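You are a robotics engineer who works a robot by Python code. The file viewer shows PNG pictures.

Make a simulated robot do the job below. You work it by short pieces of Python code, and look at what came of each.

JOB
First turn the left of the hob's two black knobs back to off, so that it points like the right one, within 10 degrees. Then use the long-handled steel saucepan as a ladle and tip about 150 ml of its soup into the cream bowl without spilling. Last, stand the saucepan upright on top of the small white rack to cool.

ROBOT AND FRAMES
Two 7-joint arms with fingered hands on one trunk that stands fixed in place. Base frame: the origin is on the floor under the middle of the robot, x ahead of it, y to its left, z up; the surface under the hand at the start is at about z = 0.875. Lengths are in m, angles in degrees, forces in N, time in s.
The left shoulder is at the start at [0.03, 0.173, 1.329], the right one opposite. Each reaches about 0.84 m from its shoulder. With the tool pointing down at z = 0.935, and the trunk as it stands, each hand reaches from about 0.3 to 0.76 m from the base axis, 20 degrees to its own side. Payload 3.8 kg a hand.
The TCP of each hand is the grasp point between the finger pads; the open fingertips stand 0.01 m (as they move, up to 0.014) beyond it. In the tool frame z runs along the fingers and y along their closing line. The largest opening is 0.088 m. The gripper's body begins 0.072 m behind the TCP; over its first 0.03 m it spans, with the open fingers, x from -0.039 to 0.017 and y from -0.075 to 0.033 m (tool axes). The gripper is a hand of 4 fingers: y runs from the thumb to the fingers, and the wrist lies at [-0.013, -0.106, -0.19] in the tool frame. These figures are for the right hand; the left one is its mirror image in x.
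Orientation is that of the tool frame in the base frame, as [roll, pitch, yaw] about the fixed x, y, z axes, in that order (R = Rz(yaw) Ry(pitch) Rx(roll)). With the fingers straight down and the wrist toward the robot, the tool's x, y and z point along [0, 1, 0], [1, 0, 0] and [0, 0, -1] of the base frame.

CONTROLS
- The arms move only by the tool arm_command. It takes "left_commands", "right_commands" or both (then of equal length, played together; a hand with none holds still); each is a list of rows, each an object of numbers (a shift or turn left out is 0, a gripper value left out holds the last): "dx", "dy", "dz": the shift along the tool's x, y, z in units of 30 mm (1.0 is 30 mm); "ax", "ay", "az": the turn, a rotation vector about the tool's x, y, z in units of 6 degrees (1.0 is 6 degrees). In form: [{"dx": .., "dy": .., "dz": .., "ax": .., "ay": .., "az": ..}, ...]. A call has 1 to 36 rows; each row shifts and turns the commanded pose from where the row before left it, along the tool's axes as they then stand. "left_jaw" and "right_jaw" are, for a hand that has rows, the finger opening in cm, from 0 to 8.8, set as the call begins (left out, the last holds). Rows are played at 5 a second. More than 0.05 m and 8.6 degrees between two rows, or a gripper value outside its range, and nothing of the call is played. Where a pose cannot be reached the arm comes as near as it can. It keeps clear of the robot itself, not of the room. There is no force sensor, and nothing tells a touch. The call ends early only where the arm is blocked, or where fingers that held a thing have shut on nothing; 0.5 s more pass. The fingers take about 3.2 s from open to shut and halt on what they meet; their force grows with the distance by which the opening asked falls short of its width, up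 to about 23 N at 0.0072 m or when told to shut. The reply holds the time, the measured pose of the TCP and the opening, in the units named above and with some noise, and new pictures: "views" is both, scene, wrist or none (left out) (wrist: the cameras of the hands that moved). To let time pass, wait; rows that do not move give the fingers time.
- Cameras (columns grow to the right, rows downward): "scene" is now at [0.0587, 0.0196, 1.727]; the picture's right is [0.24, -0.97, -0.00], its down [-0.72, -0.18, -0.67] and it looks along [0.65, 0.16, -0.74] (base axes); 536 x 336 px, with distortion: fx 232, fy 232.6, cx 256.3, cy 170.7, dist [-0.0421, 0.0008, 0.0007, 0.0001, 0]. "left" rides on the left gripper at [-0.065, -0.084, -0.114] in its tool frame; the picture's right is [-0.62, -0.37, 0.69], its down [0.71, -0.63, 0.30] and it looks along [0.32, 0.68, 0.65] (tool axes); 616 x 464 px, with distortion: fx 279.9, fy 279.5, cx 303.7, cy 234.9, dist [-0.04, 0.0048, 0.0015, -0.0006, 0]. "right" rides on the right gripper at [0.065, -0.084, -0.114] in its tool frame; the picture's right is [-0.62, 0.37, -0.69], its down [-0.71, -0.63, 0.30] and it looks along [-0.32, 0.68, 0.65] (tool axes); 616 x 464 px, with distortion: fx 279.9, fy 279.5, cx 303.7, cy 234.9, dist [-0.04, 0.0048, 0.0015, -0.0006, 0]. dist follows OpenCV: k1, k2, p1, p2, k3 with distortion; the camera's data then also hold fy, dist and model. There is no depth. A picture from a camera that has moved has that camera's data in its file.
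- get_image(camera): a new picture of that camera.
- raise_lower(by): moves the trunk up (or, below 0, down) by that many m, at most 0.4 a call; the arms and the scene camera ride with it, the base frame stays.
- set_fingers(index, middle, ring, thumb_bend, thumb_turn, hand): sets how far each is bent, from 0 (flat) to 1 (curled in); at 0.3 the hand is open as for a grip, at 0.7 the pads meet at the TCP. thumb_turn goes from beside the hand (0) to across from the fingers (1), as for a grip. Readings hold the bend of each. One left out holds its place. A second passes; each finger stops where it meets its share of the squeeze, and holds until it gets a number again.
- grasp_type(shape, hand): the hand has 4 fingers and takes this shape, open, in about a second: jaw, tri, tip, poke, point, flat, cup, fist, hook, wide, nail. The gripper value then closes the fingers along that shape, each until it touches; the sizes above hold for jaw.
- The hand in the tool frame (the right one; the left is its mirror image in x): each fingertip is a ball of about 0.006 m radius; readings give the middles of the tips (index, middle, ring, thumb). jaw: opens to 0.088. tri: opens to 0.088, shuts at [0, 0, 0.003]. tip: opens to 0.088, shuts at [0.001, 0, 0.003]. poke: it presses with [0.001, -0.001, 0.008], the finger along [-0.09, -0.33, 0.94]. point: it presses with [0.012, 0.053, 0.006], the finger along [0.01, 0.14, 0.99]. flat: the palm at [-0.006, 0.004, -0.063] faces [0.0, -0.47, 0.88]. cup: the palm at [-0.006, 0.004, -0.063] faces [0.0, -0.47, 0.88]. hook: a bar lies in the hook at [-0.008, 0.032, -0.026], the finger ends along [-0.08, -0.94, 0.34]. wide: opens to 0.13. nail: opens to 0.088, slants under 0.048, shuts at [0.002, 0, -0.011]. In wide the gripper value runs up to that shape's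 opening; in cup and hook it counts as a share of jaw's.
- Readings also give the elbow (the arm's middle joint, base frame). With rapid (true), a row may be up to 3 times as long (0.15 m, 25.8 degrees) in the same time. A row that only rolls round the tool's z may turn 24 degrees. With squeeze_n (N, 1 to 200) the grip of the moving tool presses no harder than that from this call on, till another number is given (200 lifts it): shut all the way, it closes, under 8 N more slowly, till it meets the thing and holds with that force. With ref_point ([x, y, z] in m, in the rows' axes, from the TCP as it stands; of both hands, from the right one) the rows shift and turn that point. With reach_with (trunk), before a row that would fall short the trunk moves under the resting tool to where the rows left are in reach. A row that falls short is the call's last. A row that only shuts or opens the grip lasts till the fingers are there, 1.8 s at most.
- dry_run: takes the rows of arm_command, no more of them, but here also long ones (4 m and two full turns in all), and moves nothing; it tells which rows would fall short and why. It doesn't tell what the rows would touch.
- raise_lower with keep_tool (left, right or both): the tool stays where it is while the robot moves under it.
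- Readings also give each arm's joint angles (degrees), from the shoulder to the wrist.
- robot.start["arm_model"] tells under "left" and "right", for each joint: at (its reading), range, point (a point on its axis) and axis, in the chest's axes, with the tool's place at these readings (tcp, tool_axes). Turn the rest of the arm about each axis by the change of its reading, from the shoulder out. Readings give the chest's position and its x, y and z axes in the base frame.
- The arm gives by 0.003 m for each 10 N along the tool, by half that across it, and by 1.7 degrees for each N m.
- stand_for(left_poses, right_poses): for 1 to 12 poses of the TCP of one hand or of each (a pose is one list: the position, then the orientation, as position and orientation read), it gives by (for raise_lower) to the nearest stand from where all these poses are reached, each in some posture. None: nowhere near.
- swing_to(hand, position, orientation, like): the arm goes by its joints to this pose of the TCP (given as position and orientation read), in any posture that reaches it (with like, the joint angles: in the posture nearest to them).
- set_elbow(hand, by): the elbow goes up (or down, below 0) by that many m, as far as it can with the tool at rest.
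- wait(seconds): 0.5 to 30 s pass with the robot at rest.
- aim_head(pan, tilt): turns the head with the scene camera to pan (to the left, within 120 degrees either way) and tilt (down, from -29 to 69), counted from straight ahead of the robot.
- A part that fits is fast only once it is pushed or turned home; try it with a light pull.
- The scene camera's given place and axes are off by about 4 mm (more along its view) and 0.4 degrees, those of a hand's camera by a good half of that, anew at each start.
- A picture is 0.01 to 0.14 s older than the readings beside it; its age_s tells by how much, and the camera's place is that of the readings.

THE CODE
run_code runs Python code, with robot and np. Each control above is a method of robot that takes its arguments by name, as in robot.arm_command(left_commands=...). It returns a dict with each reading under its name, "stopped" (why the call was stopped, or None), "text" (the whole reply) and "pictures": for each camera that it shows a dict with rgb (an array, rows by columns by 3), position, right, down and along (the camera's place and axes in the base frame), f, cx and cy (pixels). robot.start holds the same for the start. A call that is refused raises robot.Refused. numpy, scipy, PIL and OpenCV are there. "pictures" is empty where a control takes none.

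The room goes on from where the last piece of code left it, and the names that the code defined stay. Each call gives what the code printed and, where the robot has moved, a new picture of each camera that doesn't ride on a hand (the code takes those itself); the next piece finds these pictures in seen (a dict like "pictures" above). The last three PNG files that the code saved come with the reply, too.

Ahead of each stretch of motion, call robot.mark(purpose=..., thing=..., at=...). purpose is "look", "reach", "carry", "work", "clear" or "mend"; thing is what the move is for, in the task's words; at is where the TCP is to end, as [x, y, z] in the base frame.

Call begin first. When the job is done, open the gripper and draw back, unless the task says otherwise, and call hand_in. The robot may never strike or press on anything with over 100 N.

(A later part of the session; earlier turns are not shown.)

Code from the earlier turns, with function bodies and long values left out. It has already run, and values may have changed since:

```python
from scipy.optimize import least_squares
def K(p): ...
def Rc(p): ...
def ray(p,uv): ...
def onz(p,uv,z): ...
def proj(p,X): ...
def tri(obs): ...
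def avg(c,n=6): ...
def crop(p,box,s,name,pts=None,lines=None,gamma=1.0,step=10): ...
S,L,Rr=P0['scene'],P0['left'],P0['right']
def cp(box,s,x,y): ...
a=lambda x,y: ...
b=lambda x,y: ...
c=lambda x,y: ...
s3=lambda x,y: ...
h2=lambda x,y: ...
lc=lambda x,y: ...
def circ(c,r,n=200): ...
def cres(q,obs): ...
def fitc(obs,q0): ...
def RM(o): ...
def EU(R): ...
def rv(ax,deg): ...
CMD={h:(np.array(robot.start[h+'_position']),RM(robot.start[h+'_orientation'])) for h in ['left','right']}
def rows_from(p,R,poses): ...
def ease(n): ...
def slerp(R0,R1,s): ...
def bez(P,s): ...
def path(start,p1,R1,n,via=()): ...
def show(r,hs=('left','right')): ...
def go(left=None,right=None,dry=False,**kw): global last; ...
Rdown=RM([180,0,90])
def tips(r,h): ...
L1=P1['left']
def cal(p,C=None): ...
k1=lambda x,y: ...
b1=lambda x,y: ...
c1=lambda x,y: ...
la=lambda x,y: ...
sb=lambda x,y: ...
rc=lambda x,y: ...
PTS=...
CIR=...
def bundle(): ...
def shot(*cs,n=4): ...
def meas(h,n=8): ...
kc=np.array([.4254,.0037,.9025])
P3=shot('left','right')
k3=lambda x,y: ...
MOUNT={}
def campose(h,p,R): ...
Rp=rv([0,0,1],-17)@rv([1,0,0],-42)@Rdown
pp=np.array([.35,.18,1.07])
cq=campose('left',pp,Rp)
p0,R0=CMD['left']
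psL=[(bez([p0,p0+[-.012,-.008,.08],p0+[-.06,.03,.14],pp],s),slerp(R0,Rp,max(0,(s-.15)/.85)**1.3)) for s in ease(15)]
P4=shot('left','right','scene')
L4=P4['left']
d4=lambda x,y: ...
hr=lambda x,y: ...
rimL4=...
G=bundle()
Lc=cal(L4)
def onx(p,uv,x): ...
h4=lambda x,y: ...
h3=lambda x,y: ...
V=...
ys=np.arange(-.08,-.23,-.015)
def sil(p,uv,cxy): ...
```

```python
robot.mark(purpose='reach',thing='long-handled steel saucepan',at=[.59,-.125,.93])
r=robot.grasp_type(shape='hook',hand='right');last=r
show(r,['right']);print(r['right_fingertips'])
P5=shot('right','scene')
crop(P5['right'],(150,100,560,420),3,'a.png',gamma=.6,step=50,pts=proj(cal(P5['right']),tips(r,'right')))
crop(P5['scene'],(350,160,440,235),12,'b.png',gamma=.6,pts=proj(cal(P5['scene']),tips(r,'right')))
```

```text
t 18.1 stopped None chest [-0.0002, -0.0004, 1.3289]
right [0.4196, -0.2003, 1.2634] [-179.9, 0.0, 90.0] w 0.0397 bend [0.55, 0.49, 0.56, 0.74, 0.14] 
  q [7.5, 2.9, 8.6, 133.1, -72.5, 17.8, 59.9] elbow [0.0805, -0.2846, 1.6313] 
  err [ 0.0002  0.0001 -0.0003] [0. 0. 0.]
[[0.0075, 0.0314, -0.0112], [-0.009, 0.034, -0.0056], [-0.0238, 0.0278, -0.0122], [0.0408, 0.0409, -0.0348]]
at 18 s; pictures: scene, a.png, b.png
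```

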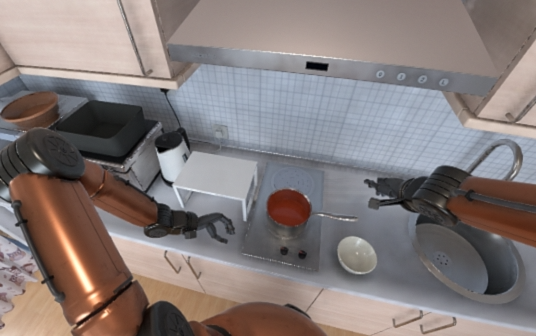

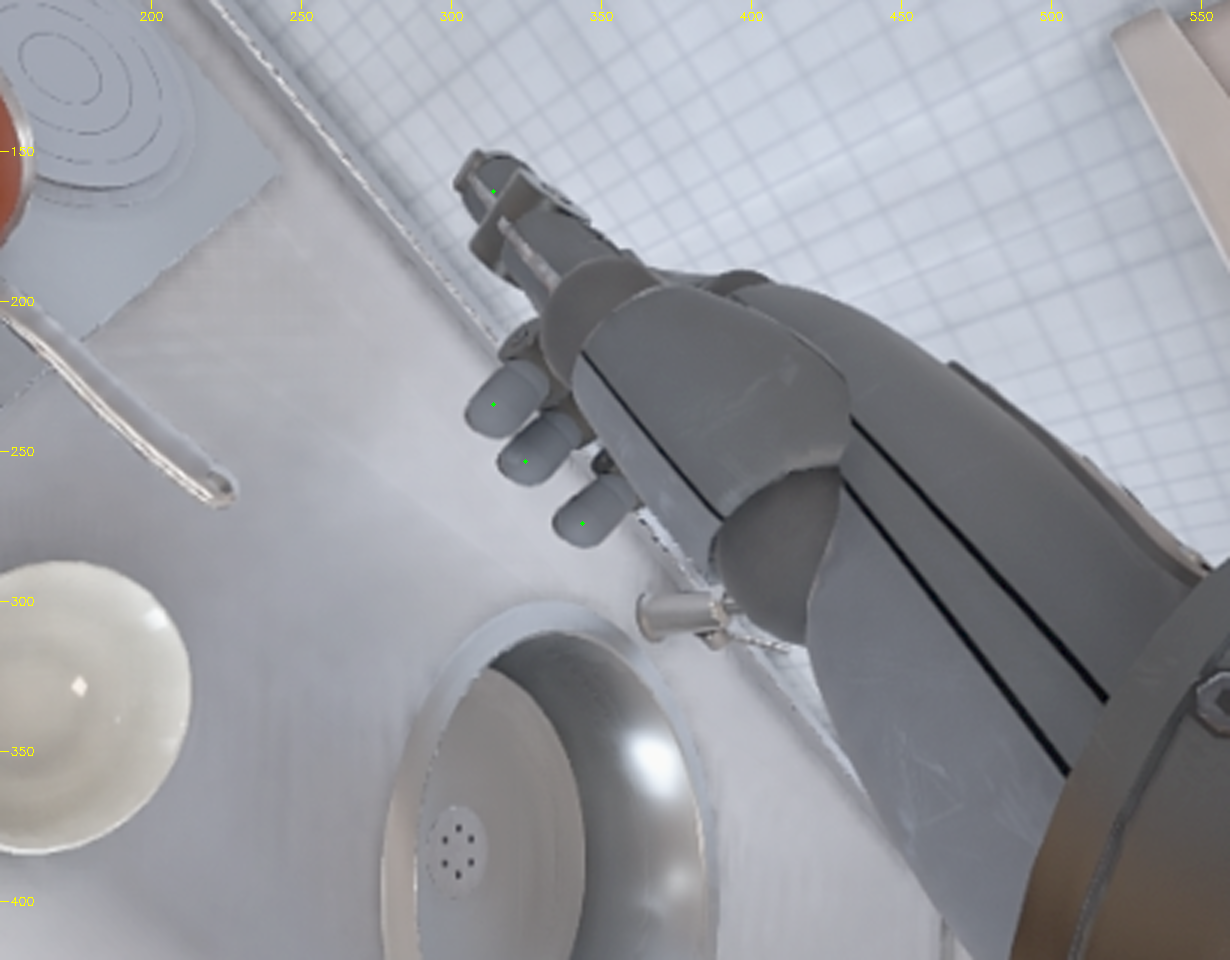

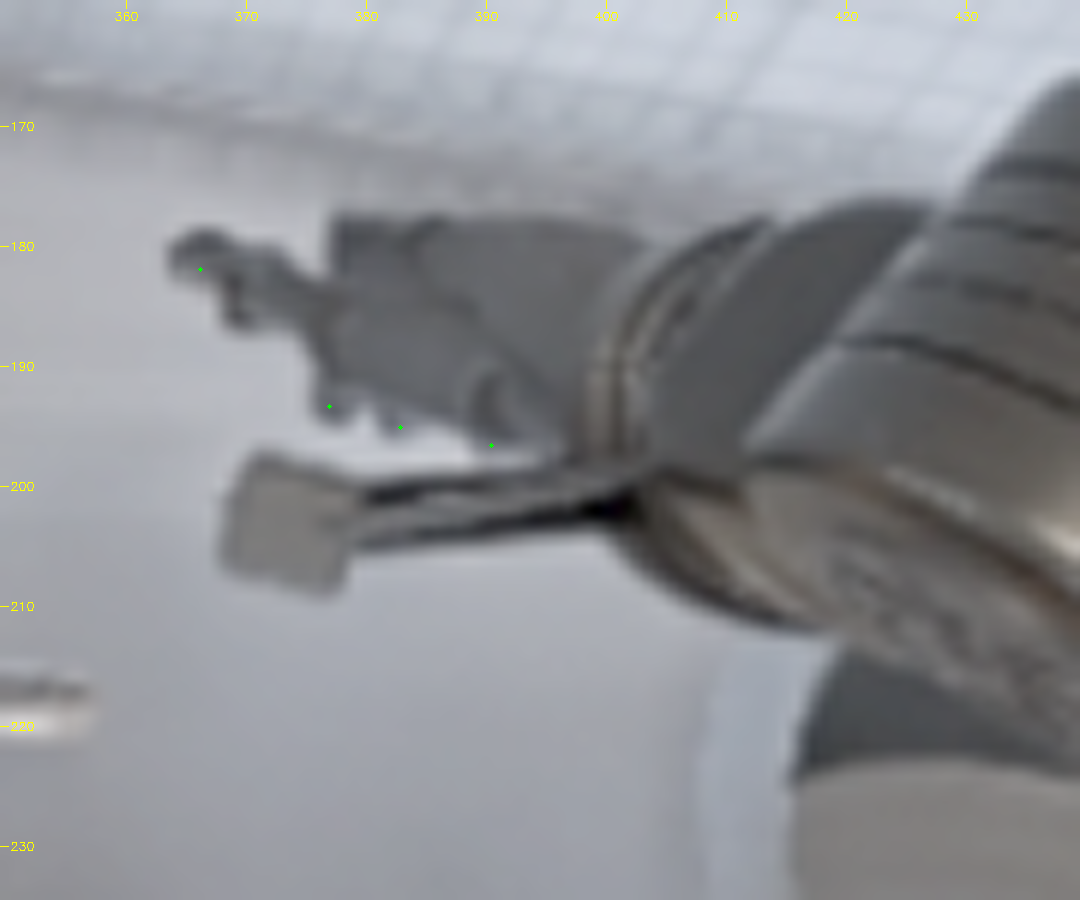

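```python
TL=campose('left',np.zeros(3),np.eye(3));TR=campose('right',np.zeros(3),np.eye(3))
print('open PIP',onx(TL,(269.5,212.3),-.0135),'DIP',onx(TL,(290.5,219),-.0125))
print('.68 PIP',onx(TL,k3(338,405),-.0135),'DIP',onx(TL,k3(458,498),-.0125),'MCP?',onx(TL,k3(70,300),-.0145))
Sc=cal(P5['scene']);pl,Rl=np.array(last['left_position']),RM(last['left_orientation'])
W=lambda X:pl+np.array(X)@Rl.T
lines=[proj(Sc,W([[-.012,y,-.12],[-.012,y,.02]])) for y in (-.04,0,.04)]+[proj(Sc,W([[-.012,-.06,z],[-.012,.06,z]])) for z in (0,-.04,-.08)]
crop(P5['scene'],(160,195,250,260),13,'a.png',gamma=.6,lines=lines,pts=proj(Sc,np.r_[tips(last,'left'),W([[-.012,.004,-.063]])]))
lines=[proj(TL,np.linspace([-.014,y,-.09],[-.014,y,.02],20)) for y in np.arange(-.04,.061,.02)]+[proj(TL,np.linspace([-.014,-.04,z],[-.014,.06,z],20)) for z in np.arange(-.08,.021,.02)]
crop(P3['left'],(120,150,400,400),4,'b.png',gamma=.5,lines=lines,step=20,pts=proj(TL,[[-.014,0,0],[-.014,.004,-.063],[.006,.004,-.063]]))
crop(P5['right'],(290,135,460,330),6,'c.png',gamma=.55,pts=proj(TR,[[x,.032,-.026] for x in np.arange(-.04,.09,.01)]),lines=[proj(TR,[[x,.008,-.052] for x in np.arange(-.04,.09,.01)])])
```

```text
open PIP [-0.0135  0.0369 -0.0326] DIP [-0.0125  0.0432 -0.0129]
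.68 PIP [-0.0135  0.0227 -0.0279] DIP [-0.0125  0.0126 -0.0093] MCP? [-0.0145  0.0191 -0.0686]
at 18 s; pictures: a.png, b.png, c.png
```

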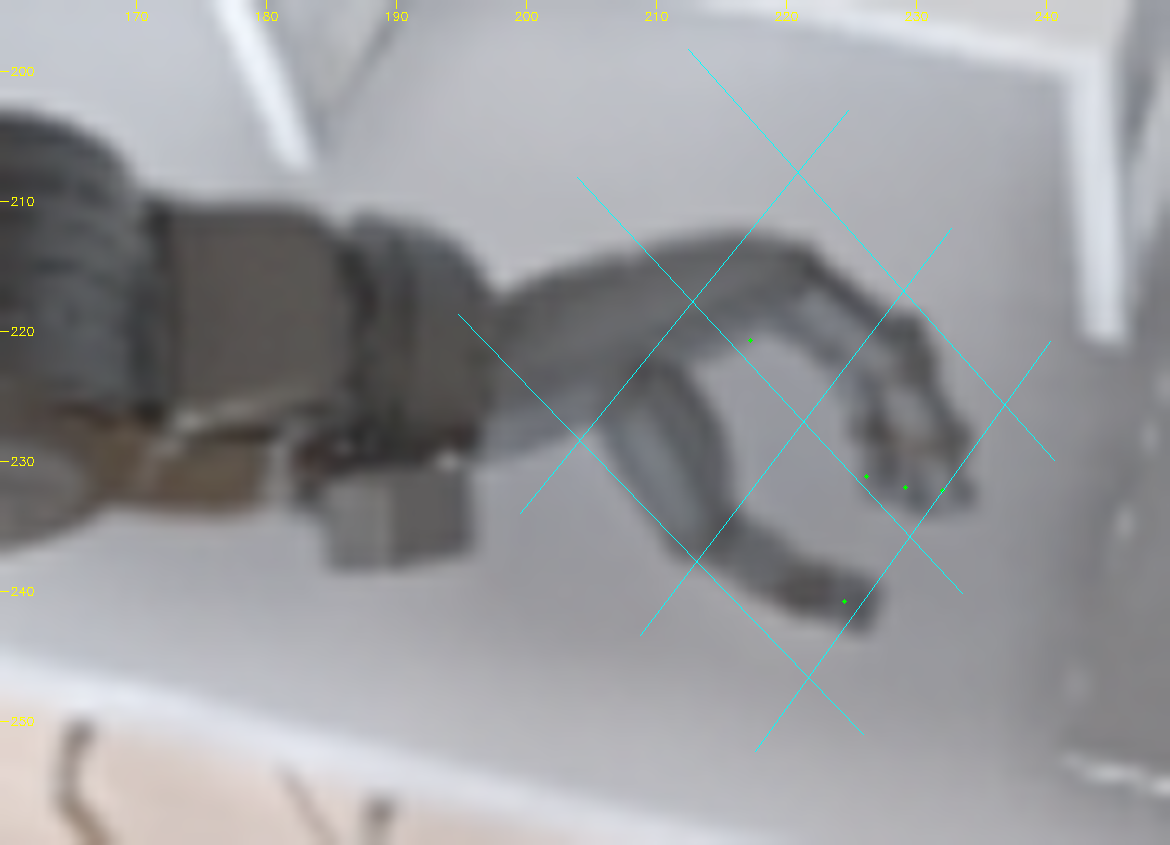

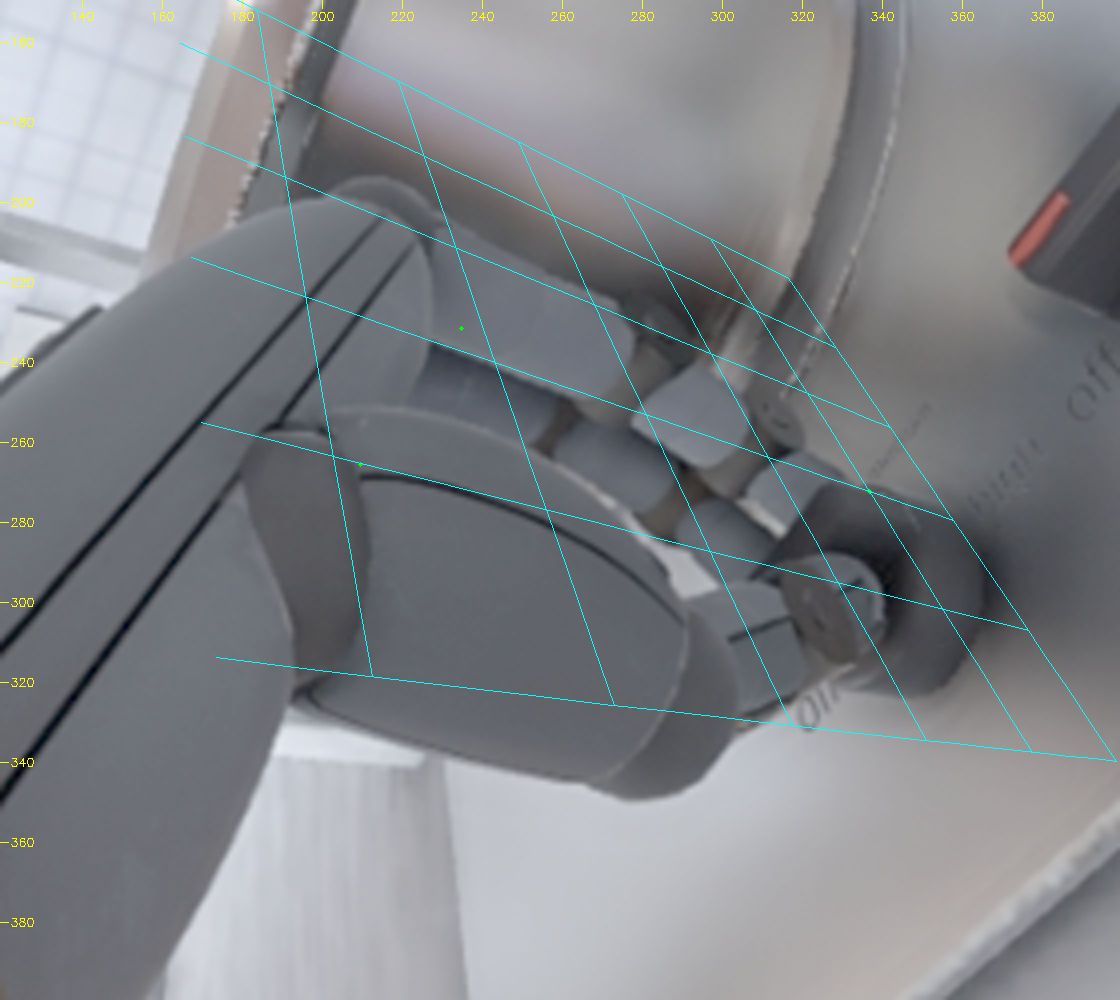

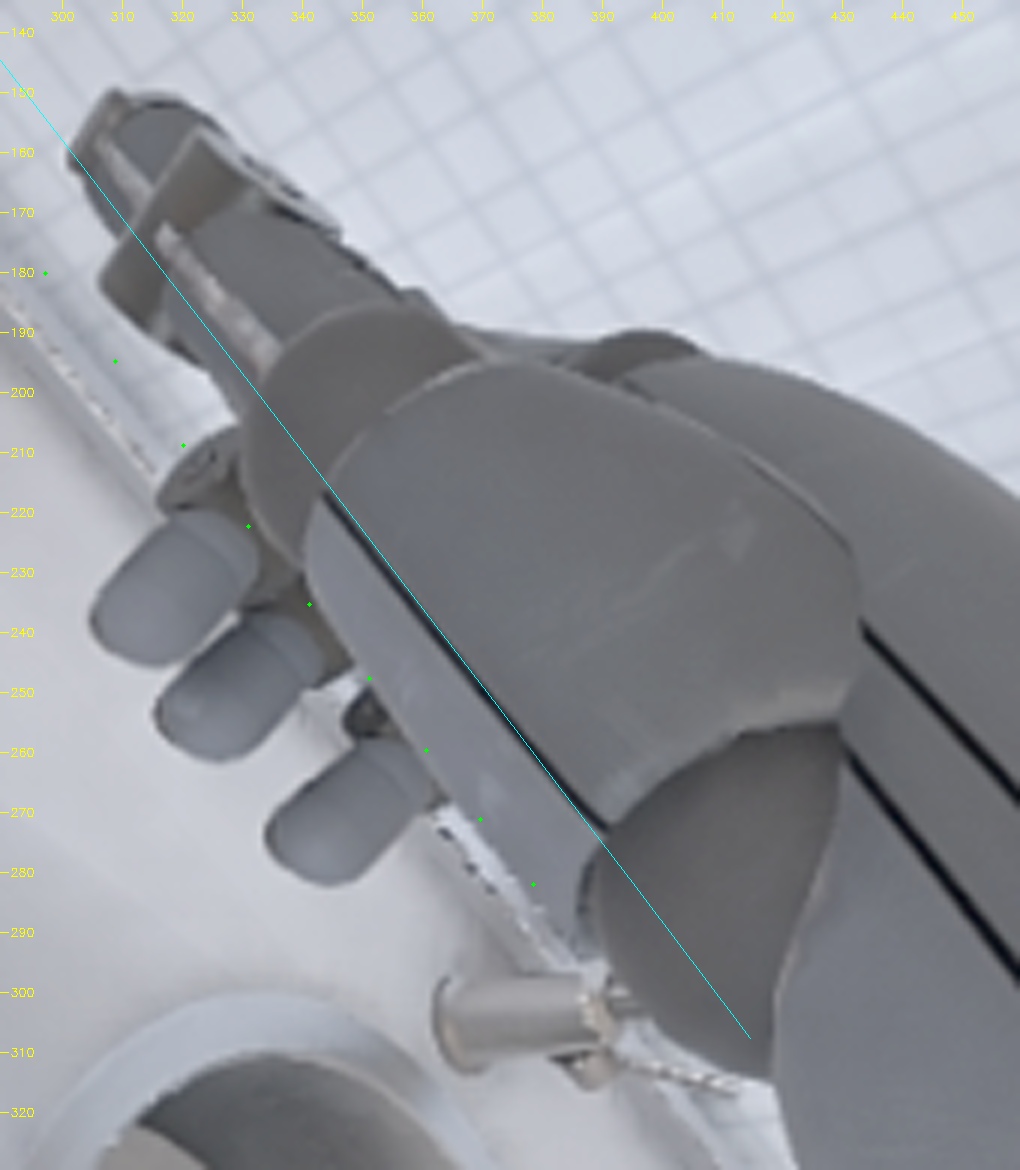

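```python
print('hook DIP',onx(TR,(323,212),.0145))
O=np.array([0,.004,-.063]);U=np.array([0,.882,.471]);N=np.array([0,-.471,.882]);X=np.array([1.,0,0])
def pf(x,u,n): return O+x*X+u*U+n*N
def topf(P): P=np.atleast_2d(P)-O; return np.c_[P@X,P@U,P@N]
print(topf(last['right_fingertips']),topf(onx(TR,(323,212),.0145)))
def grasp(yaw,roll,u,n,yi=-.103,pitch=28):
    R=rv([0,0,1],yaw)@rv([1,0,0],roll)@rv([0,1,0],-pitch)@Rdown
    return np.array([.566,yi,.970])-R@pf(.0075,u,n),R
pg,Rg=grasp(15,15,.012,.018)
print(pg,EU(Rg),'cam',pg+Rg@MOUNT['right'][0],'wrist',pg+Rg@[-.013,-.106,-.19])
C0=np.array([.566,.015,.983])
def tool_for(Cn,Q,pg,Rg): return Cn+Q@(pg-C0),Q@Rg
def pourpose(th,yaw,lip):
    Q=rv([0,0,1],yaw)@rv([1,0,0],-th); return np.array(lip)-Q@[0,.089,0],Q
for yaw in (0,-20,15):
    seq=[(pg+[0,0,.06],Rg),(pg,Rg),(pg+[0,0,.09],Rg)]
    for th,z in ((0,1.07),(30,1.02),(45,.985),(65,.97),(30,1.02),(0,1.08)):
        seq.append(tool_for(*pourpose(th,yaw,[.452,-.275,z]),pg,Rg))
    seq+= [tool_for(np.array([.58,.0,1.18]),np.eye(3),pg,Rg),tool_for(np.array([.62,.30,1.18]),np.eye(3),pg,Rg),tool_for(np.array([.62,.30,1.128]),np.eye(3),pg,Rg)]
    go(right=seq,dry=True)
```

```text
hook DIP [ 0.0145  0.0396 -0.0204]
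[[ 0.0075  0.0486  0.0328]
 [-0.009   0.0535  0.0365]
 [-0.0238  0.0449  0.0336]
 [ 0.0408  0.0458  0.0075]] [[0.0145 0.0515 0.0207]]
[ 0.5788 -0.0965  0.9299] [152. -15. 105.] cam [ 0.4433 -0.0857  1.0066] wrist [ 0.4134 -0.1854  1.0405]
every row is in reach
right fingertips at the last pose, as now bent (base frame): [[0.654, 0.194, 1.101], [0.663, 0.181, 1.094], [0.659, 0.164, 1.093], [0.645, 0.218, 1.135]]
every row is in reach
right fingertips at the last pose, as now bent (base frame): [[0.654, 0.194, 1.101], [0.663, 0.181, 1.094], [0.659, 0.164, 1.093], [0.645, 0.218, 1.135]]
every row is in reach
right fingertips at the last pose, as now bent (base frame): [[0.654, 0.194, 1.101], [0.663, 0.181, 1.094], [0.659, 0.164, 1.093], [0.645, 0.218, 1.135]]
at 18 s; pictures: scene
```

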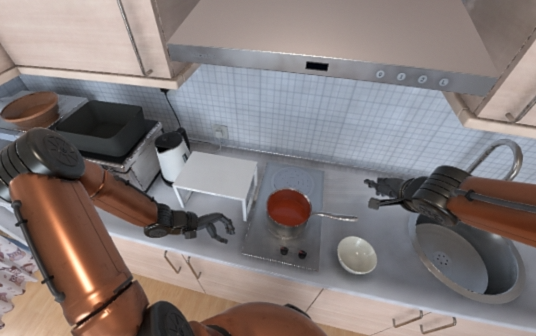

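```python
pg,Rg=grasp(12,12,.010,.017)
pre=pg+[.004,-.006,.05]
robot.mark(purpose='reach',thing='long-handled steel saucepan',at=pg.tolist())
r=go(right=path(CMD['right'],pre,Rg,15,via=[[.56,-.13,1.14]]),right_jaw=6.4)
print(r['right_fingertips'],topf(r['right_fingertips']))
P6=shot('left','right')
crop(P6['right'],(0,0,616,464),2,'a.png',gamma=.7,step=50,pts=proj(TR,r['right_fingertips']))
crop(P6['left'],(320,60,480,180),8,'b.png',gamma=.6,pts=proj(cal(P6['left']),tips(r,'right')))
crop(P6['right'],(260,135,460,350),5,'c.png',gamma=.55,step=20)
```

```text
t 23.2 stopped None chest [-0.0001, -0.0004, 1.3285]
right [0.5861, -0.1069, 0.9795] [152.0, -12.1, 102.0] w 0.0292 bend [0.74, 0.72, 0.73, 0.73, 0.13] 
  q [-22.9, 85.8, -43.5, 100.3, -12.9, -66.5, 40.0] elbow [0.3379, -0.0742, 1.3641] 
  err [ 0.0006 -0.0023  0.0007] [0.1  0.02 0.  ]
[[0.0068, 0.0162, -0.0199], [-0.0099, 0.0182, -0.0165], [-0.0233, 0.0144, -0.0207], [0.0424, 0.0416, -0.0343]] [[ 0.0068  0.0311  0.0323]
 [-0.0099  0.0344  0.0343]
 [-0.0233  0.0291  0.0324]
 [ 0.0424  0.0467  0.0076]]
at 23 s; pictures: scene, a.png, b.png, c.png
```

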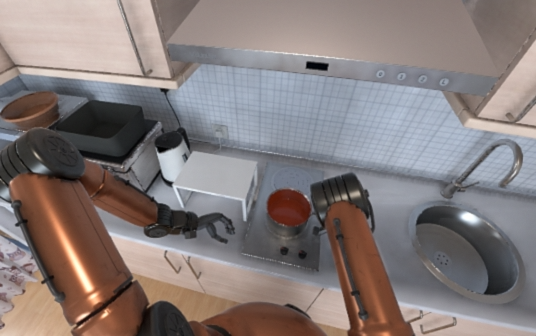

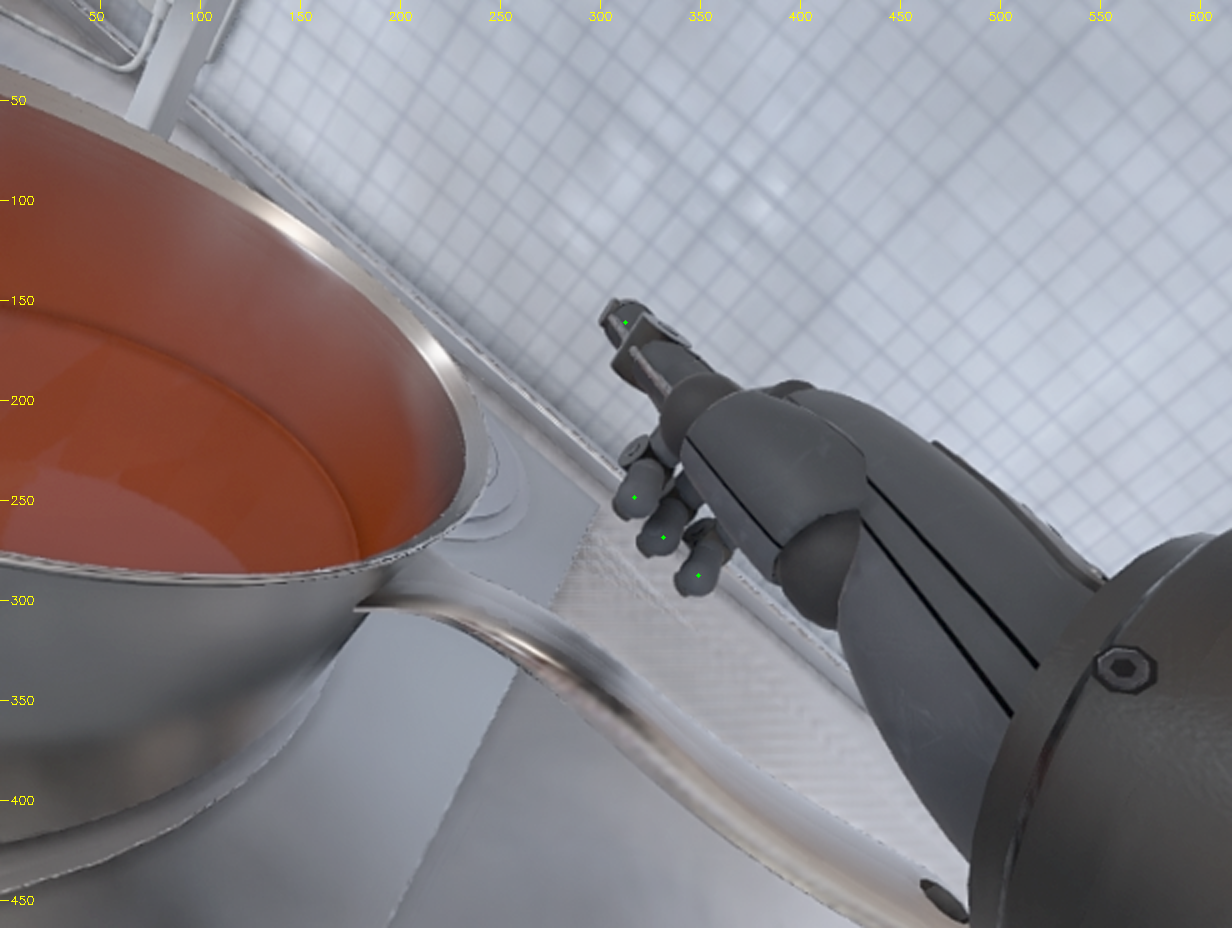

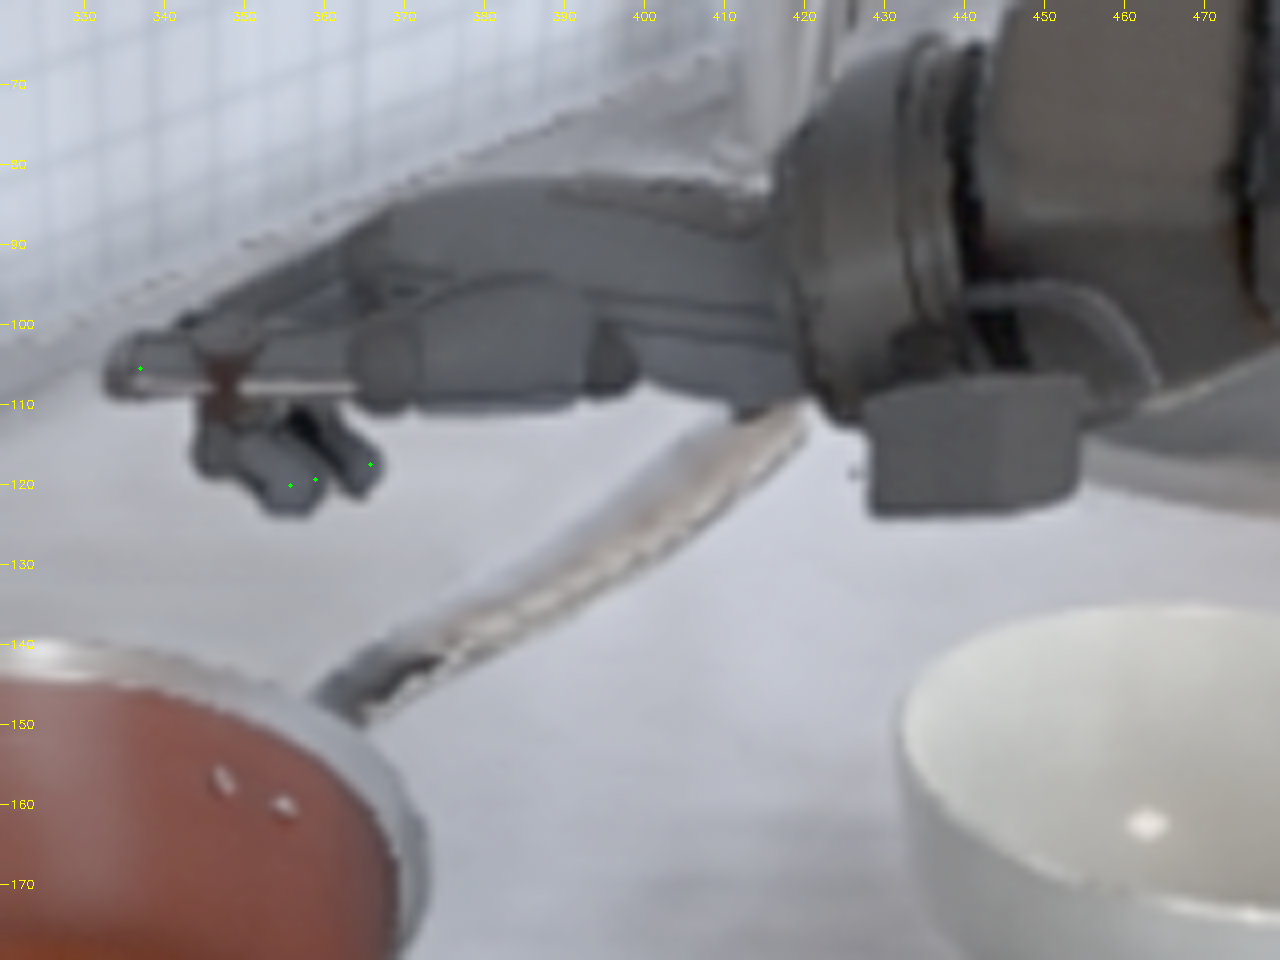

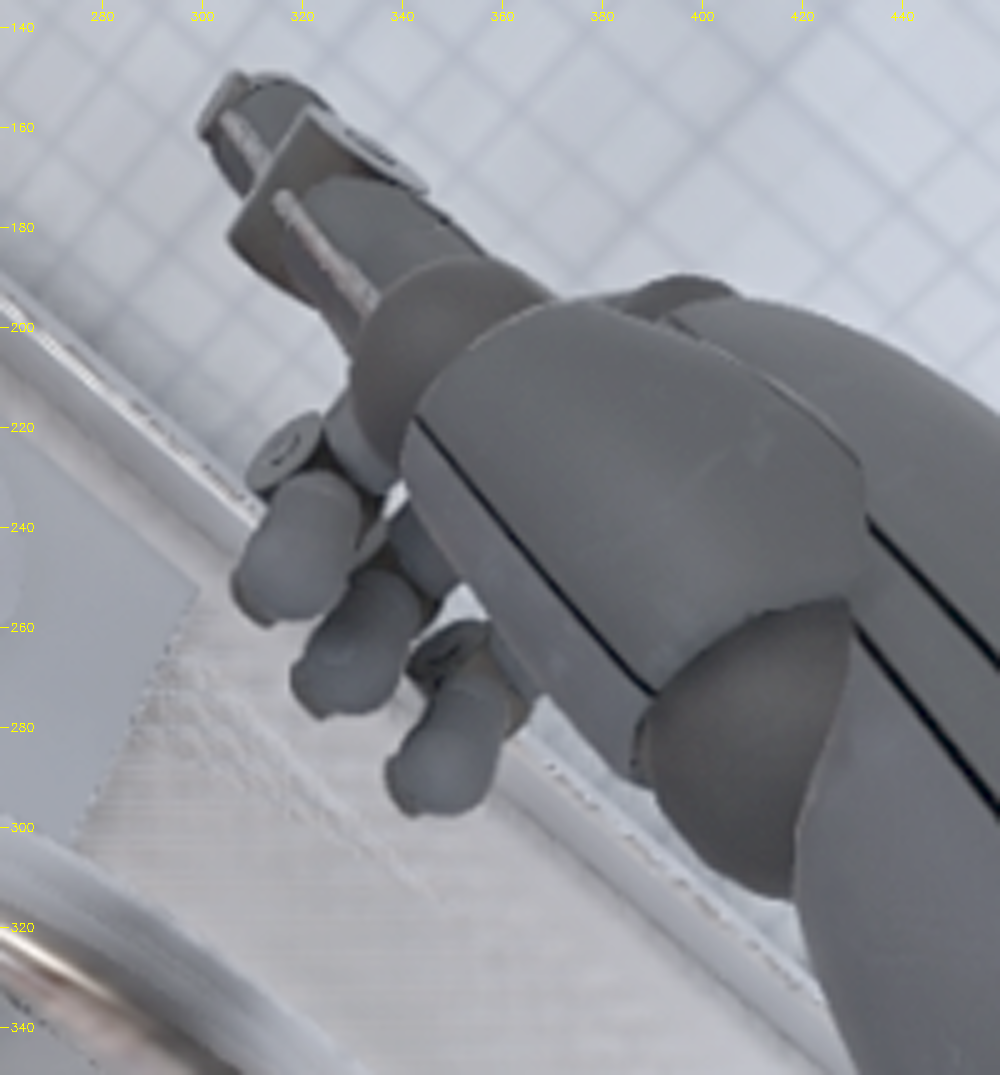

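```python
R6=cal(P6['right'])
u6=[h2(*q) for q in [(425,560),(500,585),(560,618),(620,662),(700,730),(780,785),(860,828),(950,868)]]
l6=[h2(*q) for q in [(400,613),(460,632),(520,668),(580,718),(660,788),(740,853),(820,905),(860,927)]]
V['R6']=(R6,u6,l6)
for k,(p,u,l) in V.items():
    U_=np.array([onx(p,q,.566) for q in u]);Lo=np.array([onx(p,q,.566) for q in l])
    zu=np.interp(-ys,-U_[:,1],U_[:,2],left=np.nan,right=np.nan);zl=np.interp(-ys,-Lo[:,1],Lo[:,2],left=np.nan,right=np.nan)
    el=np.arctan2(p['position'][2]-.975,.566-p['position'][0])
    print(k,'elev',np.degrees(el).round(),'\n zc',(zu+zl)/2,'\n ext',(zu-zl)*np.cos(el))
for xx in (.0125,.0135,.0145): print(xx,topf(onx(TR,(323,212),xx+.0005)),topf(onx(TR,(316.5,225),xx)))
def fk(m,l,q):
    a_=np.radians(np.cumsum(q));P=[np.array(m)]
    for li,ai in zip(l,a_): P.append(P[-1]+li*np.array([np.cos(ai),np.sin(ai)]))
    return np.array(P)
mcp=[.012,-.0097];ln=[.038,.021,.014]
qs=[]
for dip,tip in ((topf(onx(TR,(323,212),.0135))[0,1:],[.0486,.0328]),(topf(onx(TR,(316.5,225),.013))[0,1:],[.0311,.0323])):
    r_=least_squares(lambda q:np.r_[fk(mcp,ln,q)[2]-dip,3*(fk(mcp,ln,q)[3]-tip)],[20,60,40]);qs.append(r_.x);print(r_.x,r_.fun)
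for s in (0,.27,.4,.5,.6,.7,.8,.9,1):
    q=qs[0]+(qs[1]-qs[0])*s/.273;print(s,q.round(),(fk(mcp,ln,q)[1:]*1000).round(1).tolist())
L6=cal(P6['left']);l6_=lambda x,y:cp((320,60),8,x,y);r6_=lambda x,y:cp((260,135),5,x,y)
pr,RR=np.array(last['right_position']),RM(last['right_orientation'])
for nm,o in (('thumb mcp',[(L6,l6_(385,365)),(R6,r6_(458,365))]),('thumb cmc',[(L6,l6_(596,352)),(R6,r6_(790,740))]),('tip',[(L6,l6_(140,366)),(R6,r6_(268,135))])):
    Xp,e=tri(o);print(nm,topf((Xp-pr)@RR),e)
```

```text
R elev 60.0 
 zc [   nan 0.9676 0.9695 0.9714 0.9721 0.9713 0.9715 0.9723 0.9742 0.9775
    nan] 
 ext [   nan 0.0173 0.018  0.0192 0.0195 0.0201 0.0202 0.0207 0.0225 0.0239
    nan]
L4 elev 38.0 
 zc [   nan    nan 0.9704 0.9712 0.9708 0.9711 0.9717 0.9734 0.9752 0.9775
    nan] 
 ext [   nan    nan 0.0157 0.0166 0.0169 0.0184 0.0204 0.0219 0.0229 0.0227
    nan]
L3 elev 7.0 
 zc [0.9641 0.9694    nan    nan    nan    nan    nan    nan    nan    nan
    nan] 
 ext [0.0085 0.0094    nan    nan    nan    nan    nan    nan    nan    nan
    nan]
R6 elev 34.0 
 zc [0.9607 0.9665 0.9689 0.9694 0.969  0.9689 0.9696 0.971  0.9736 0.977
    nan] 
 ext [0.0156 0.0155 0.0159 0.0168 0.0171 0.018  0.0193 0.0217 0.0232 0.0256
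    nan]
0.0125 [[0.013  0.0561 0.0215]] [[0.0125 0.0452 0.0273]]
0.0135 [[0.014 0.053 0.021]] [[0.0135 0.0424 0.0267]]
0.0145 [[0.015  0.0499 0.0205]] [[0.0145 0.0396 0.0261]]
[15.434  57.0341 44.7471] [ 0.0004 -0.0008 -0.0001  0.0003]
[24.5656 72.4106 60.4878] [ 0.0002 -0.0001 -0.0001  0.    ]
0 [15. 57. 45.] [[48.6, 0.4], [55.0, 20.4], [48.6, 32.9]]
0.27 [24. 72. 60.] [[46.6, 6.0], [44.1, 26.9], [31.2, 32.4]]
0.4 [29. 80. 68.] [[45.3, 8.6], [38.7, 28.5], [24.7, 29.5]]
0.5 [32. 85. 74.] [[44.2, 10.5], [34.5, 29.2], [20.8, 26.5]]
0.6 [36. 91. 79.] [[42.9, 12.4], [30.5, 29.3], [17.9, 23.2]]
0.7 [39. 96. 85.] [[41.6, 14.1], [26.7, 28.9], [16.0, 19.8]]
0.8 [ 42. 102.  91.] [[40.2, 15.8], [23.1, 28.1], [15.1, 16.6]]
0.9 [ 46. 108.  97.] [[38.6, 17.4], [19.9, 26.9], [15.1, 13.7]]
1 [ 49. 113. 102.] [[37.0, 18.9], [17.0, 25.3], [15.7, 11.4]]
thumb mcp [[0.0285 0.0024 0.0032]] [array([-0.1,  0.5]), array([ 1.5, -0.7])]
thumb cmc [[ 0.0071 -0.0288 -0.0013]] [array([-0.1,  0.3]), array([ 1.2, -0.3])]
tip [[0.0451 0.045  0.0074]] [array([-0.1,  0.5]), array([ 1.1, -0.6])]
at 23 s; pictures: none, as the robot has not moved
```

```python
def grasp(yaw,roll,u,n,yi,pitch):
    R=rv([0,1,0],-(pitch-28))@rv([1,0,0],roll)@rv([0,0,1],yaw)@rv([0,1,0],-28)@Rdown
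    return np.array([.567,yi,.9695])-R@pf(.007,u,n),R
pg,Rg=grasp(16,10.5,.021,.0155,-.1245,31)
rimP=circ(C0,.0892,400)
for nm,q,rad in (('tip',(.0435,.0465,.0075),.007),('ip',(.039,.034,.0063),.009),('mcp',(.0285,.0024,.0032),.011)):
    Wp=pg+Rg@pf(*q);print(nm,Wp,np.linalg.norm(rimP-Wp,axis=1).min()-rad)
print('handle in palm frame',topf((np.array([[.567,y,z] for y,z in ((-.095,.967),(-.1245,.9695),(-.14,.9695),(-.156,.9695),(-.17,.970),(-.185,.9715))])-pg)@Rg))
print(pg,EU(Rg),'cam',pg+Rg@MOUNT['right'][0],'wrist',pg+Rg@[-.013,-.106,-.19])
ps=path(CMD['right'],pg,Rg,10,via=[pg+Rg@(.017*U-.003*N)])
for p_,R_ in ps: print(topf((np.array([.567,-.1245,.9695])-p_)@R_))
```

```text
tip [ 0.5806 -0.0845  0.9857] 0.004750767472446284
ip [ 0.5699 -0.0924  0.985 ] 0.009387200465559584
mcp [ 0.5425 -0.1115  0.9832] 0.028438846063147994
handle in palm frame [[ 0.0345  0.0288  0.0233]
 [ 0.007   0.021   0.0155]
 [-0.0077  0.0168  0.0127]
 [-0.0228  0.0124  0.0098]
 [-0.0359  0.0087  0.0067]
 [-0.0499  0.0048  0.0025]]
[ 0.576  -0.1221  0.9277] [146.1577  -9.2365 106.7481] cam [ 0.432  -0.1079  0.9862] wrist [ 0.3986 -0.2054  1.0231]
[[-0.016   0.0037  0.0613]]
[[-0.0127  0.0033  0.0555]]
[[-0.008   0.0033  0.0471]]
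[[-0.003   0.0042  0.0379]]
[[0.0013 0.0065 0.0295]]
[[0.0044 0.0099 0.0229]]
[[0.0062 0.0138 0.0187]]
[[0.0069 0.0175 0.0165]]
[[0.007  0.0201 0.0157]]
[[0.007  0.021  0.0155]]
at 23 s; pictures: none, as the robot has not moved
```

```python
robot.mark(purpose='reach',thing='long-handled steel saucepan',at=pg.tolist())
r=go(right=ps)
print(topf(r['right_fingertips']))
P7=shot('left','right')
def look(Pd,r,lbox=(250,90,480,265)):
    crop(Pd['right'],(0,0,616,464),2,'a.png',gamma=.7,step=50,pts=proj(TR,r['right_fingertips']))
    crop(Pd['left'],lbox,5,'b.png',gamma=.6,step=20,pts=proj(cal(Pd['left']),tips(r,'right')))
    crop(Pd['right'],(240,120,460,350),5,'c.png',gamma=.55,step=20)
look(P7,r)
```

```text
t 25.6 stopped None chest [-0.0001, -0.0003, 1.3284]
right [0.5761, -0.1232, 0.9278] [146.3, -9.4, 106.7] w 0.0292 bend [0.74, 0.72, 0.73, 0.73, 0.13] 
  q [-16.0, 95.8, -43.8, 92.7, -10.7, -76.7, 35.1] elbow [0.345, -0.0929, 1.2963] 
  err [ 0.0001 -0.0011  0.0001] [ 0.12  0.18 -0.03]
[[ 0.0068  0.0311  0.0323]
 [-0.0099  0.0344  0.0343]
 [-0.0233  0.0291  0.0324]
 [ 0.0424  0.0467  0.0076]]
at 26 s; pictures: scene, a.png, b.png, c.png
```

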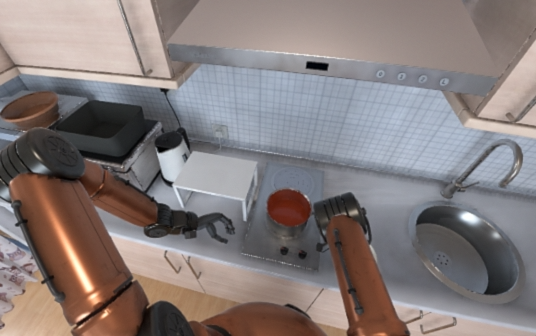

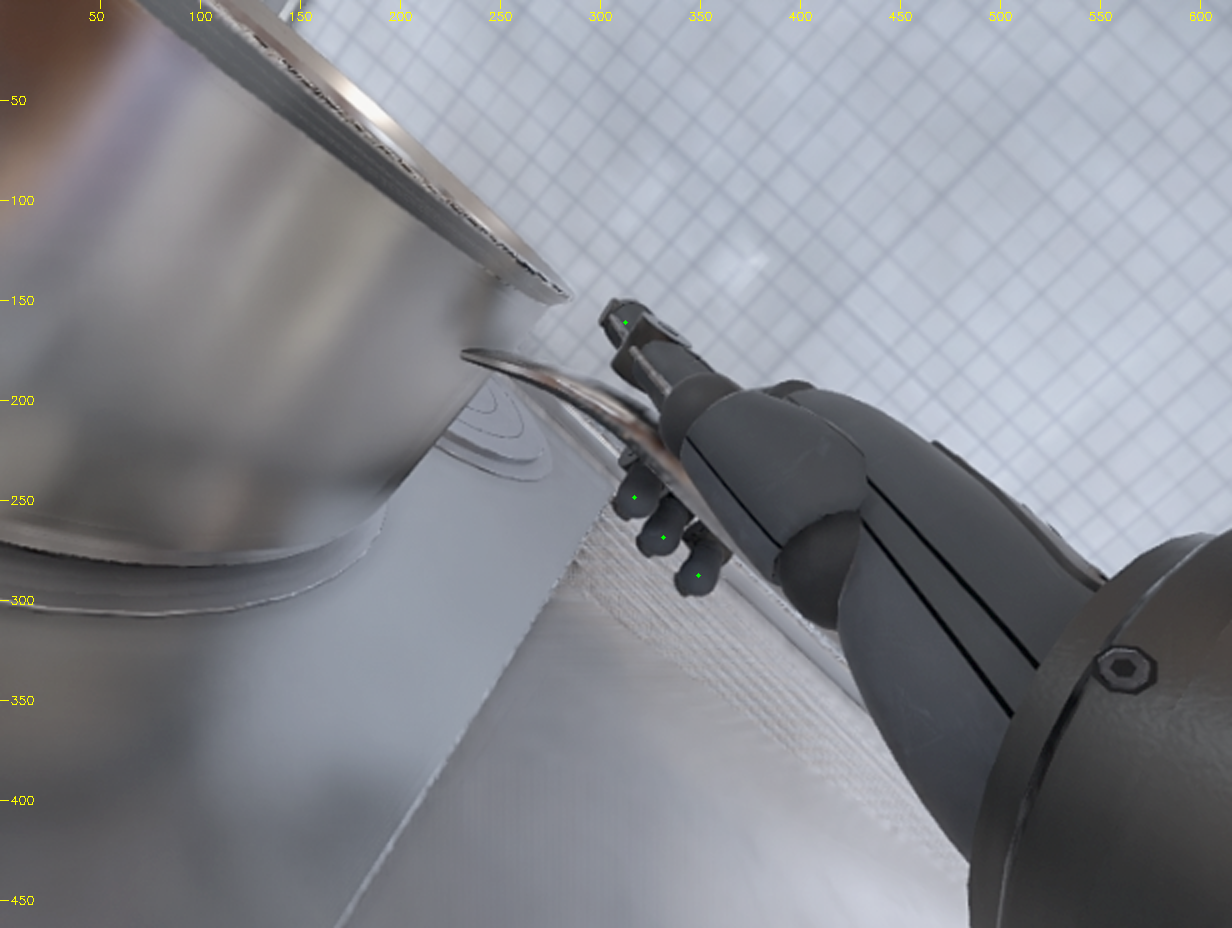

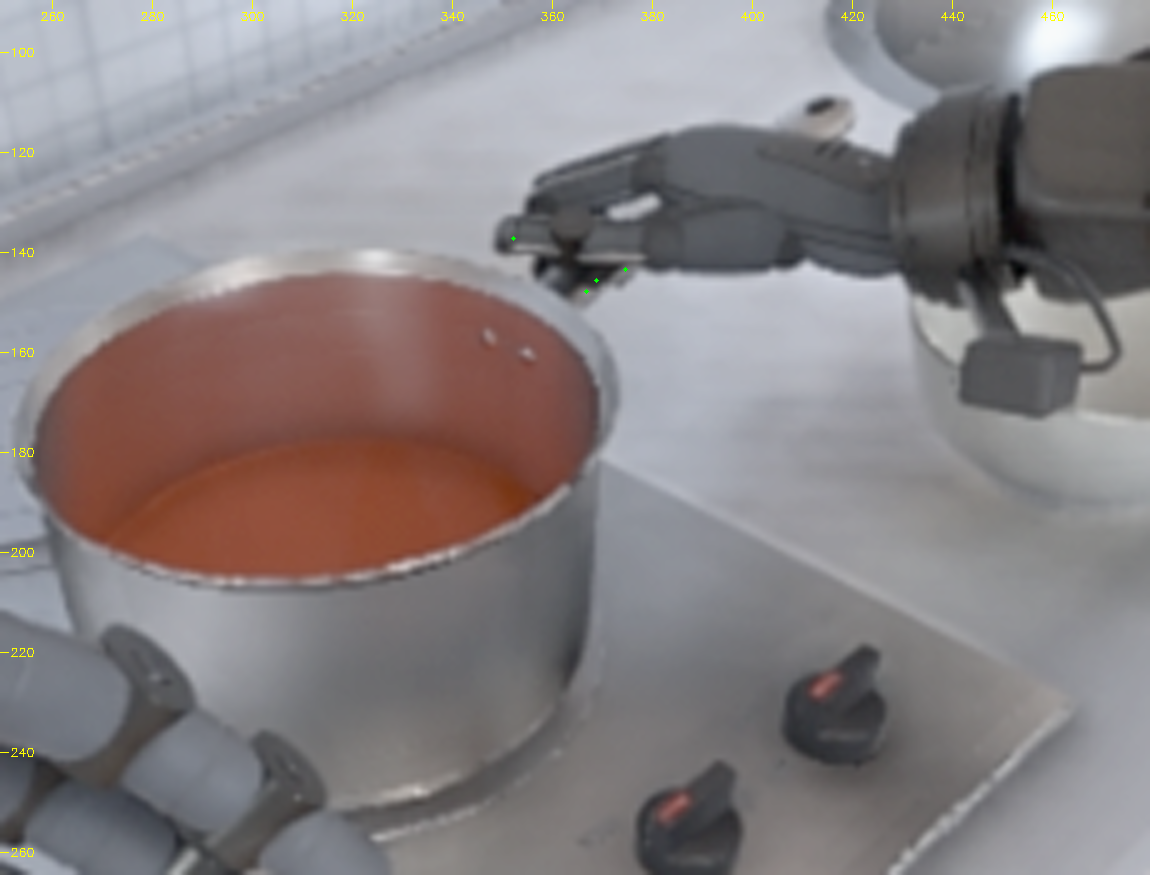

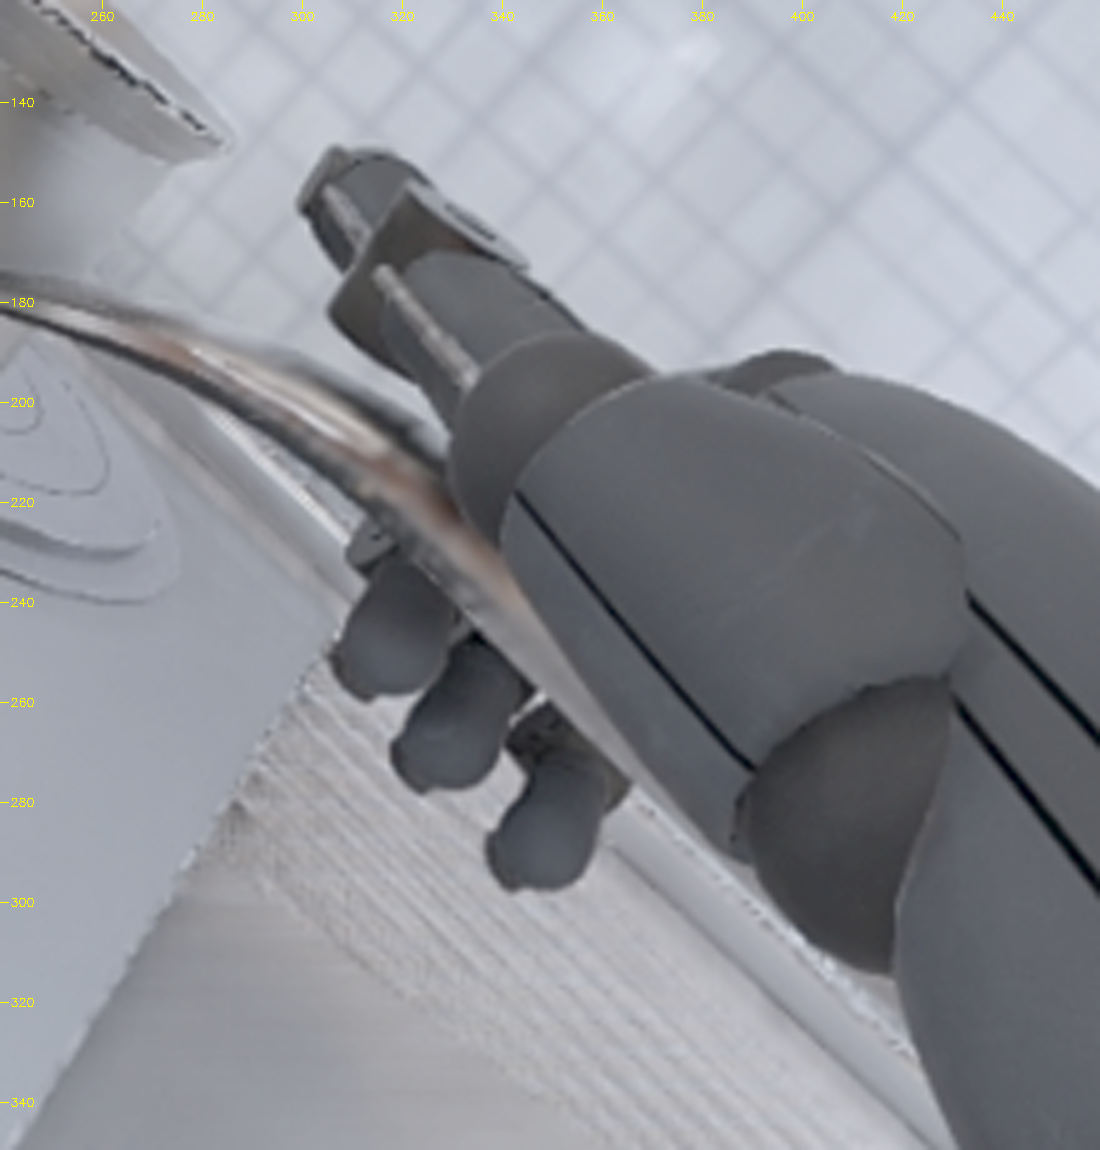

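```python
r=go(right=[CMD['right']]*2,right_jaw=0,squeeze_n=200)
print(topf(r['right_fingertips']))
P8=shot('left','right');r8=r
look(P8,r)
```

```text
t 27.7 stopped None chest [0.0003, -0.0002, 1.3284]
right [0.5772, -0.123, 0.9256] [146.2, -9.5, 106.7] w 0.0022 bend [0.92, 0.96, 0.95, 0.79, 0.13] 
  q [-15.9, 96.0, -43.7, 92.4, -10.5, -76.7, 35.0] elbow [0.3422, -0.0965, 1.2944] 
  err [ 0.0012 -0.0009 -0.0021] [ 0.24  0.12 -0.04]
[[ 0.0064  0.0083  0.021 ]
 [-0.0081  0.0069  0.018 ]
 [-0.0228  0.0035  0.0165]
 [ 0.0349  0.048   0.0051]]
at 28 s; pictures: scene, a.png, b.png, c.png
```

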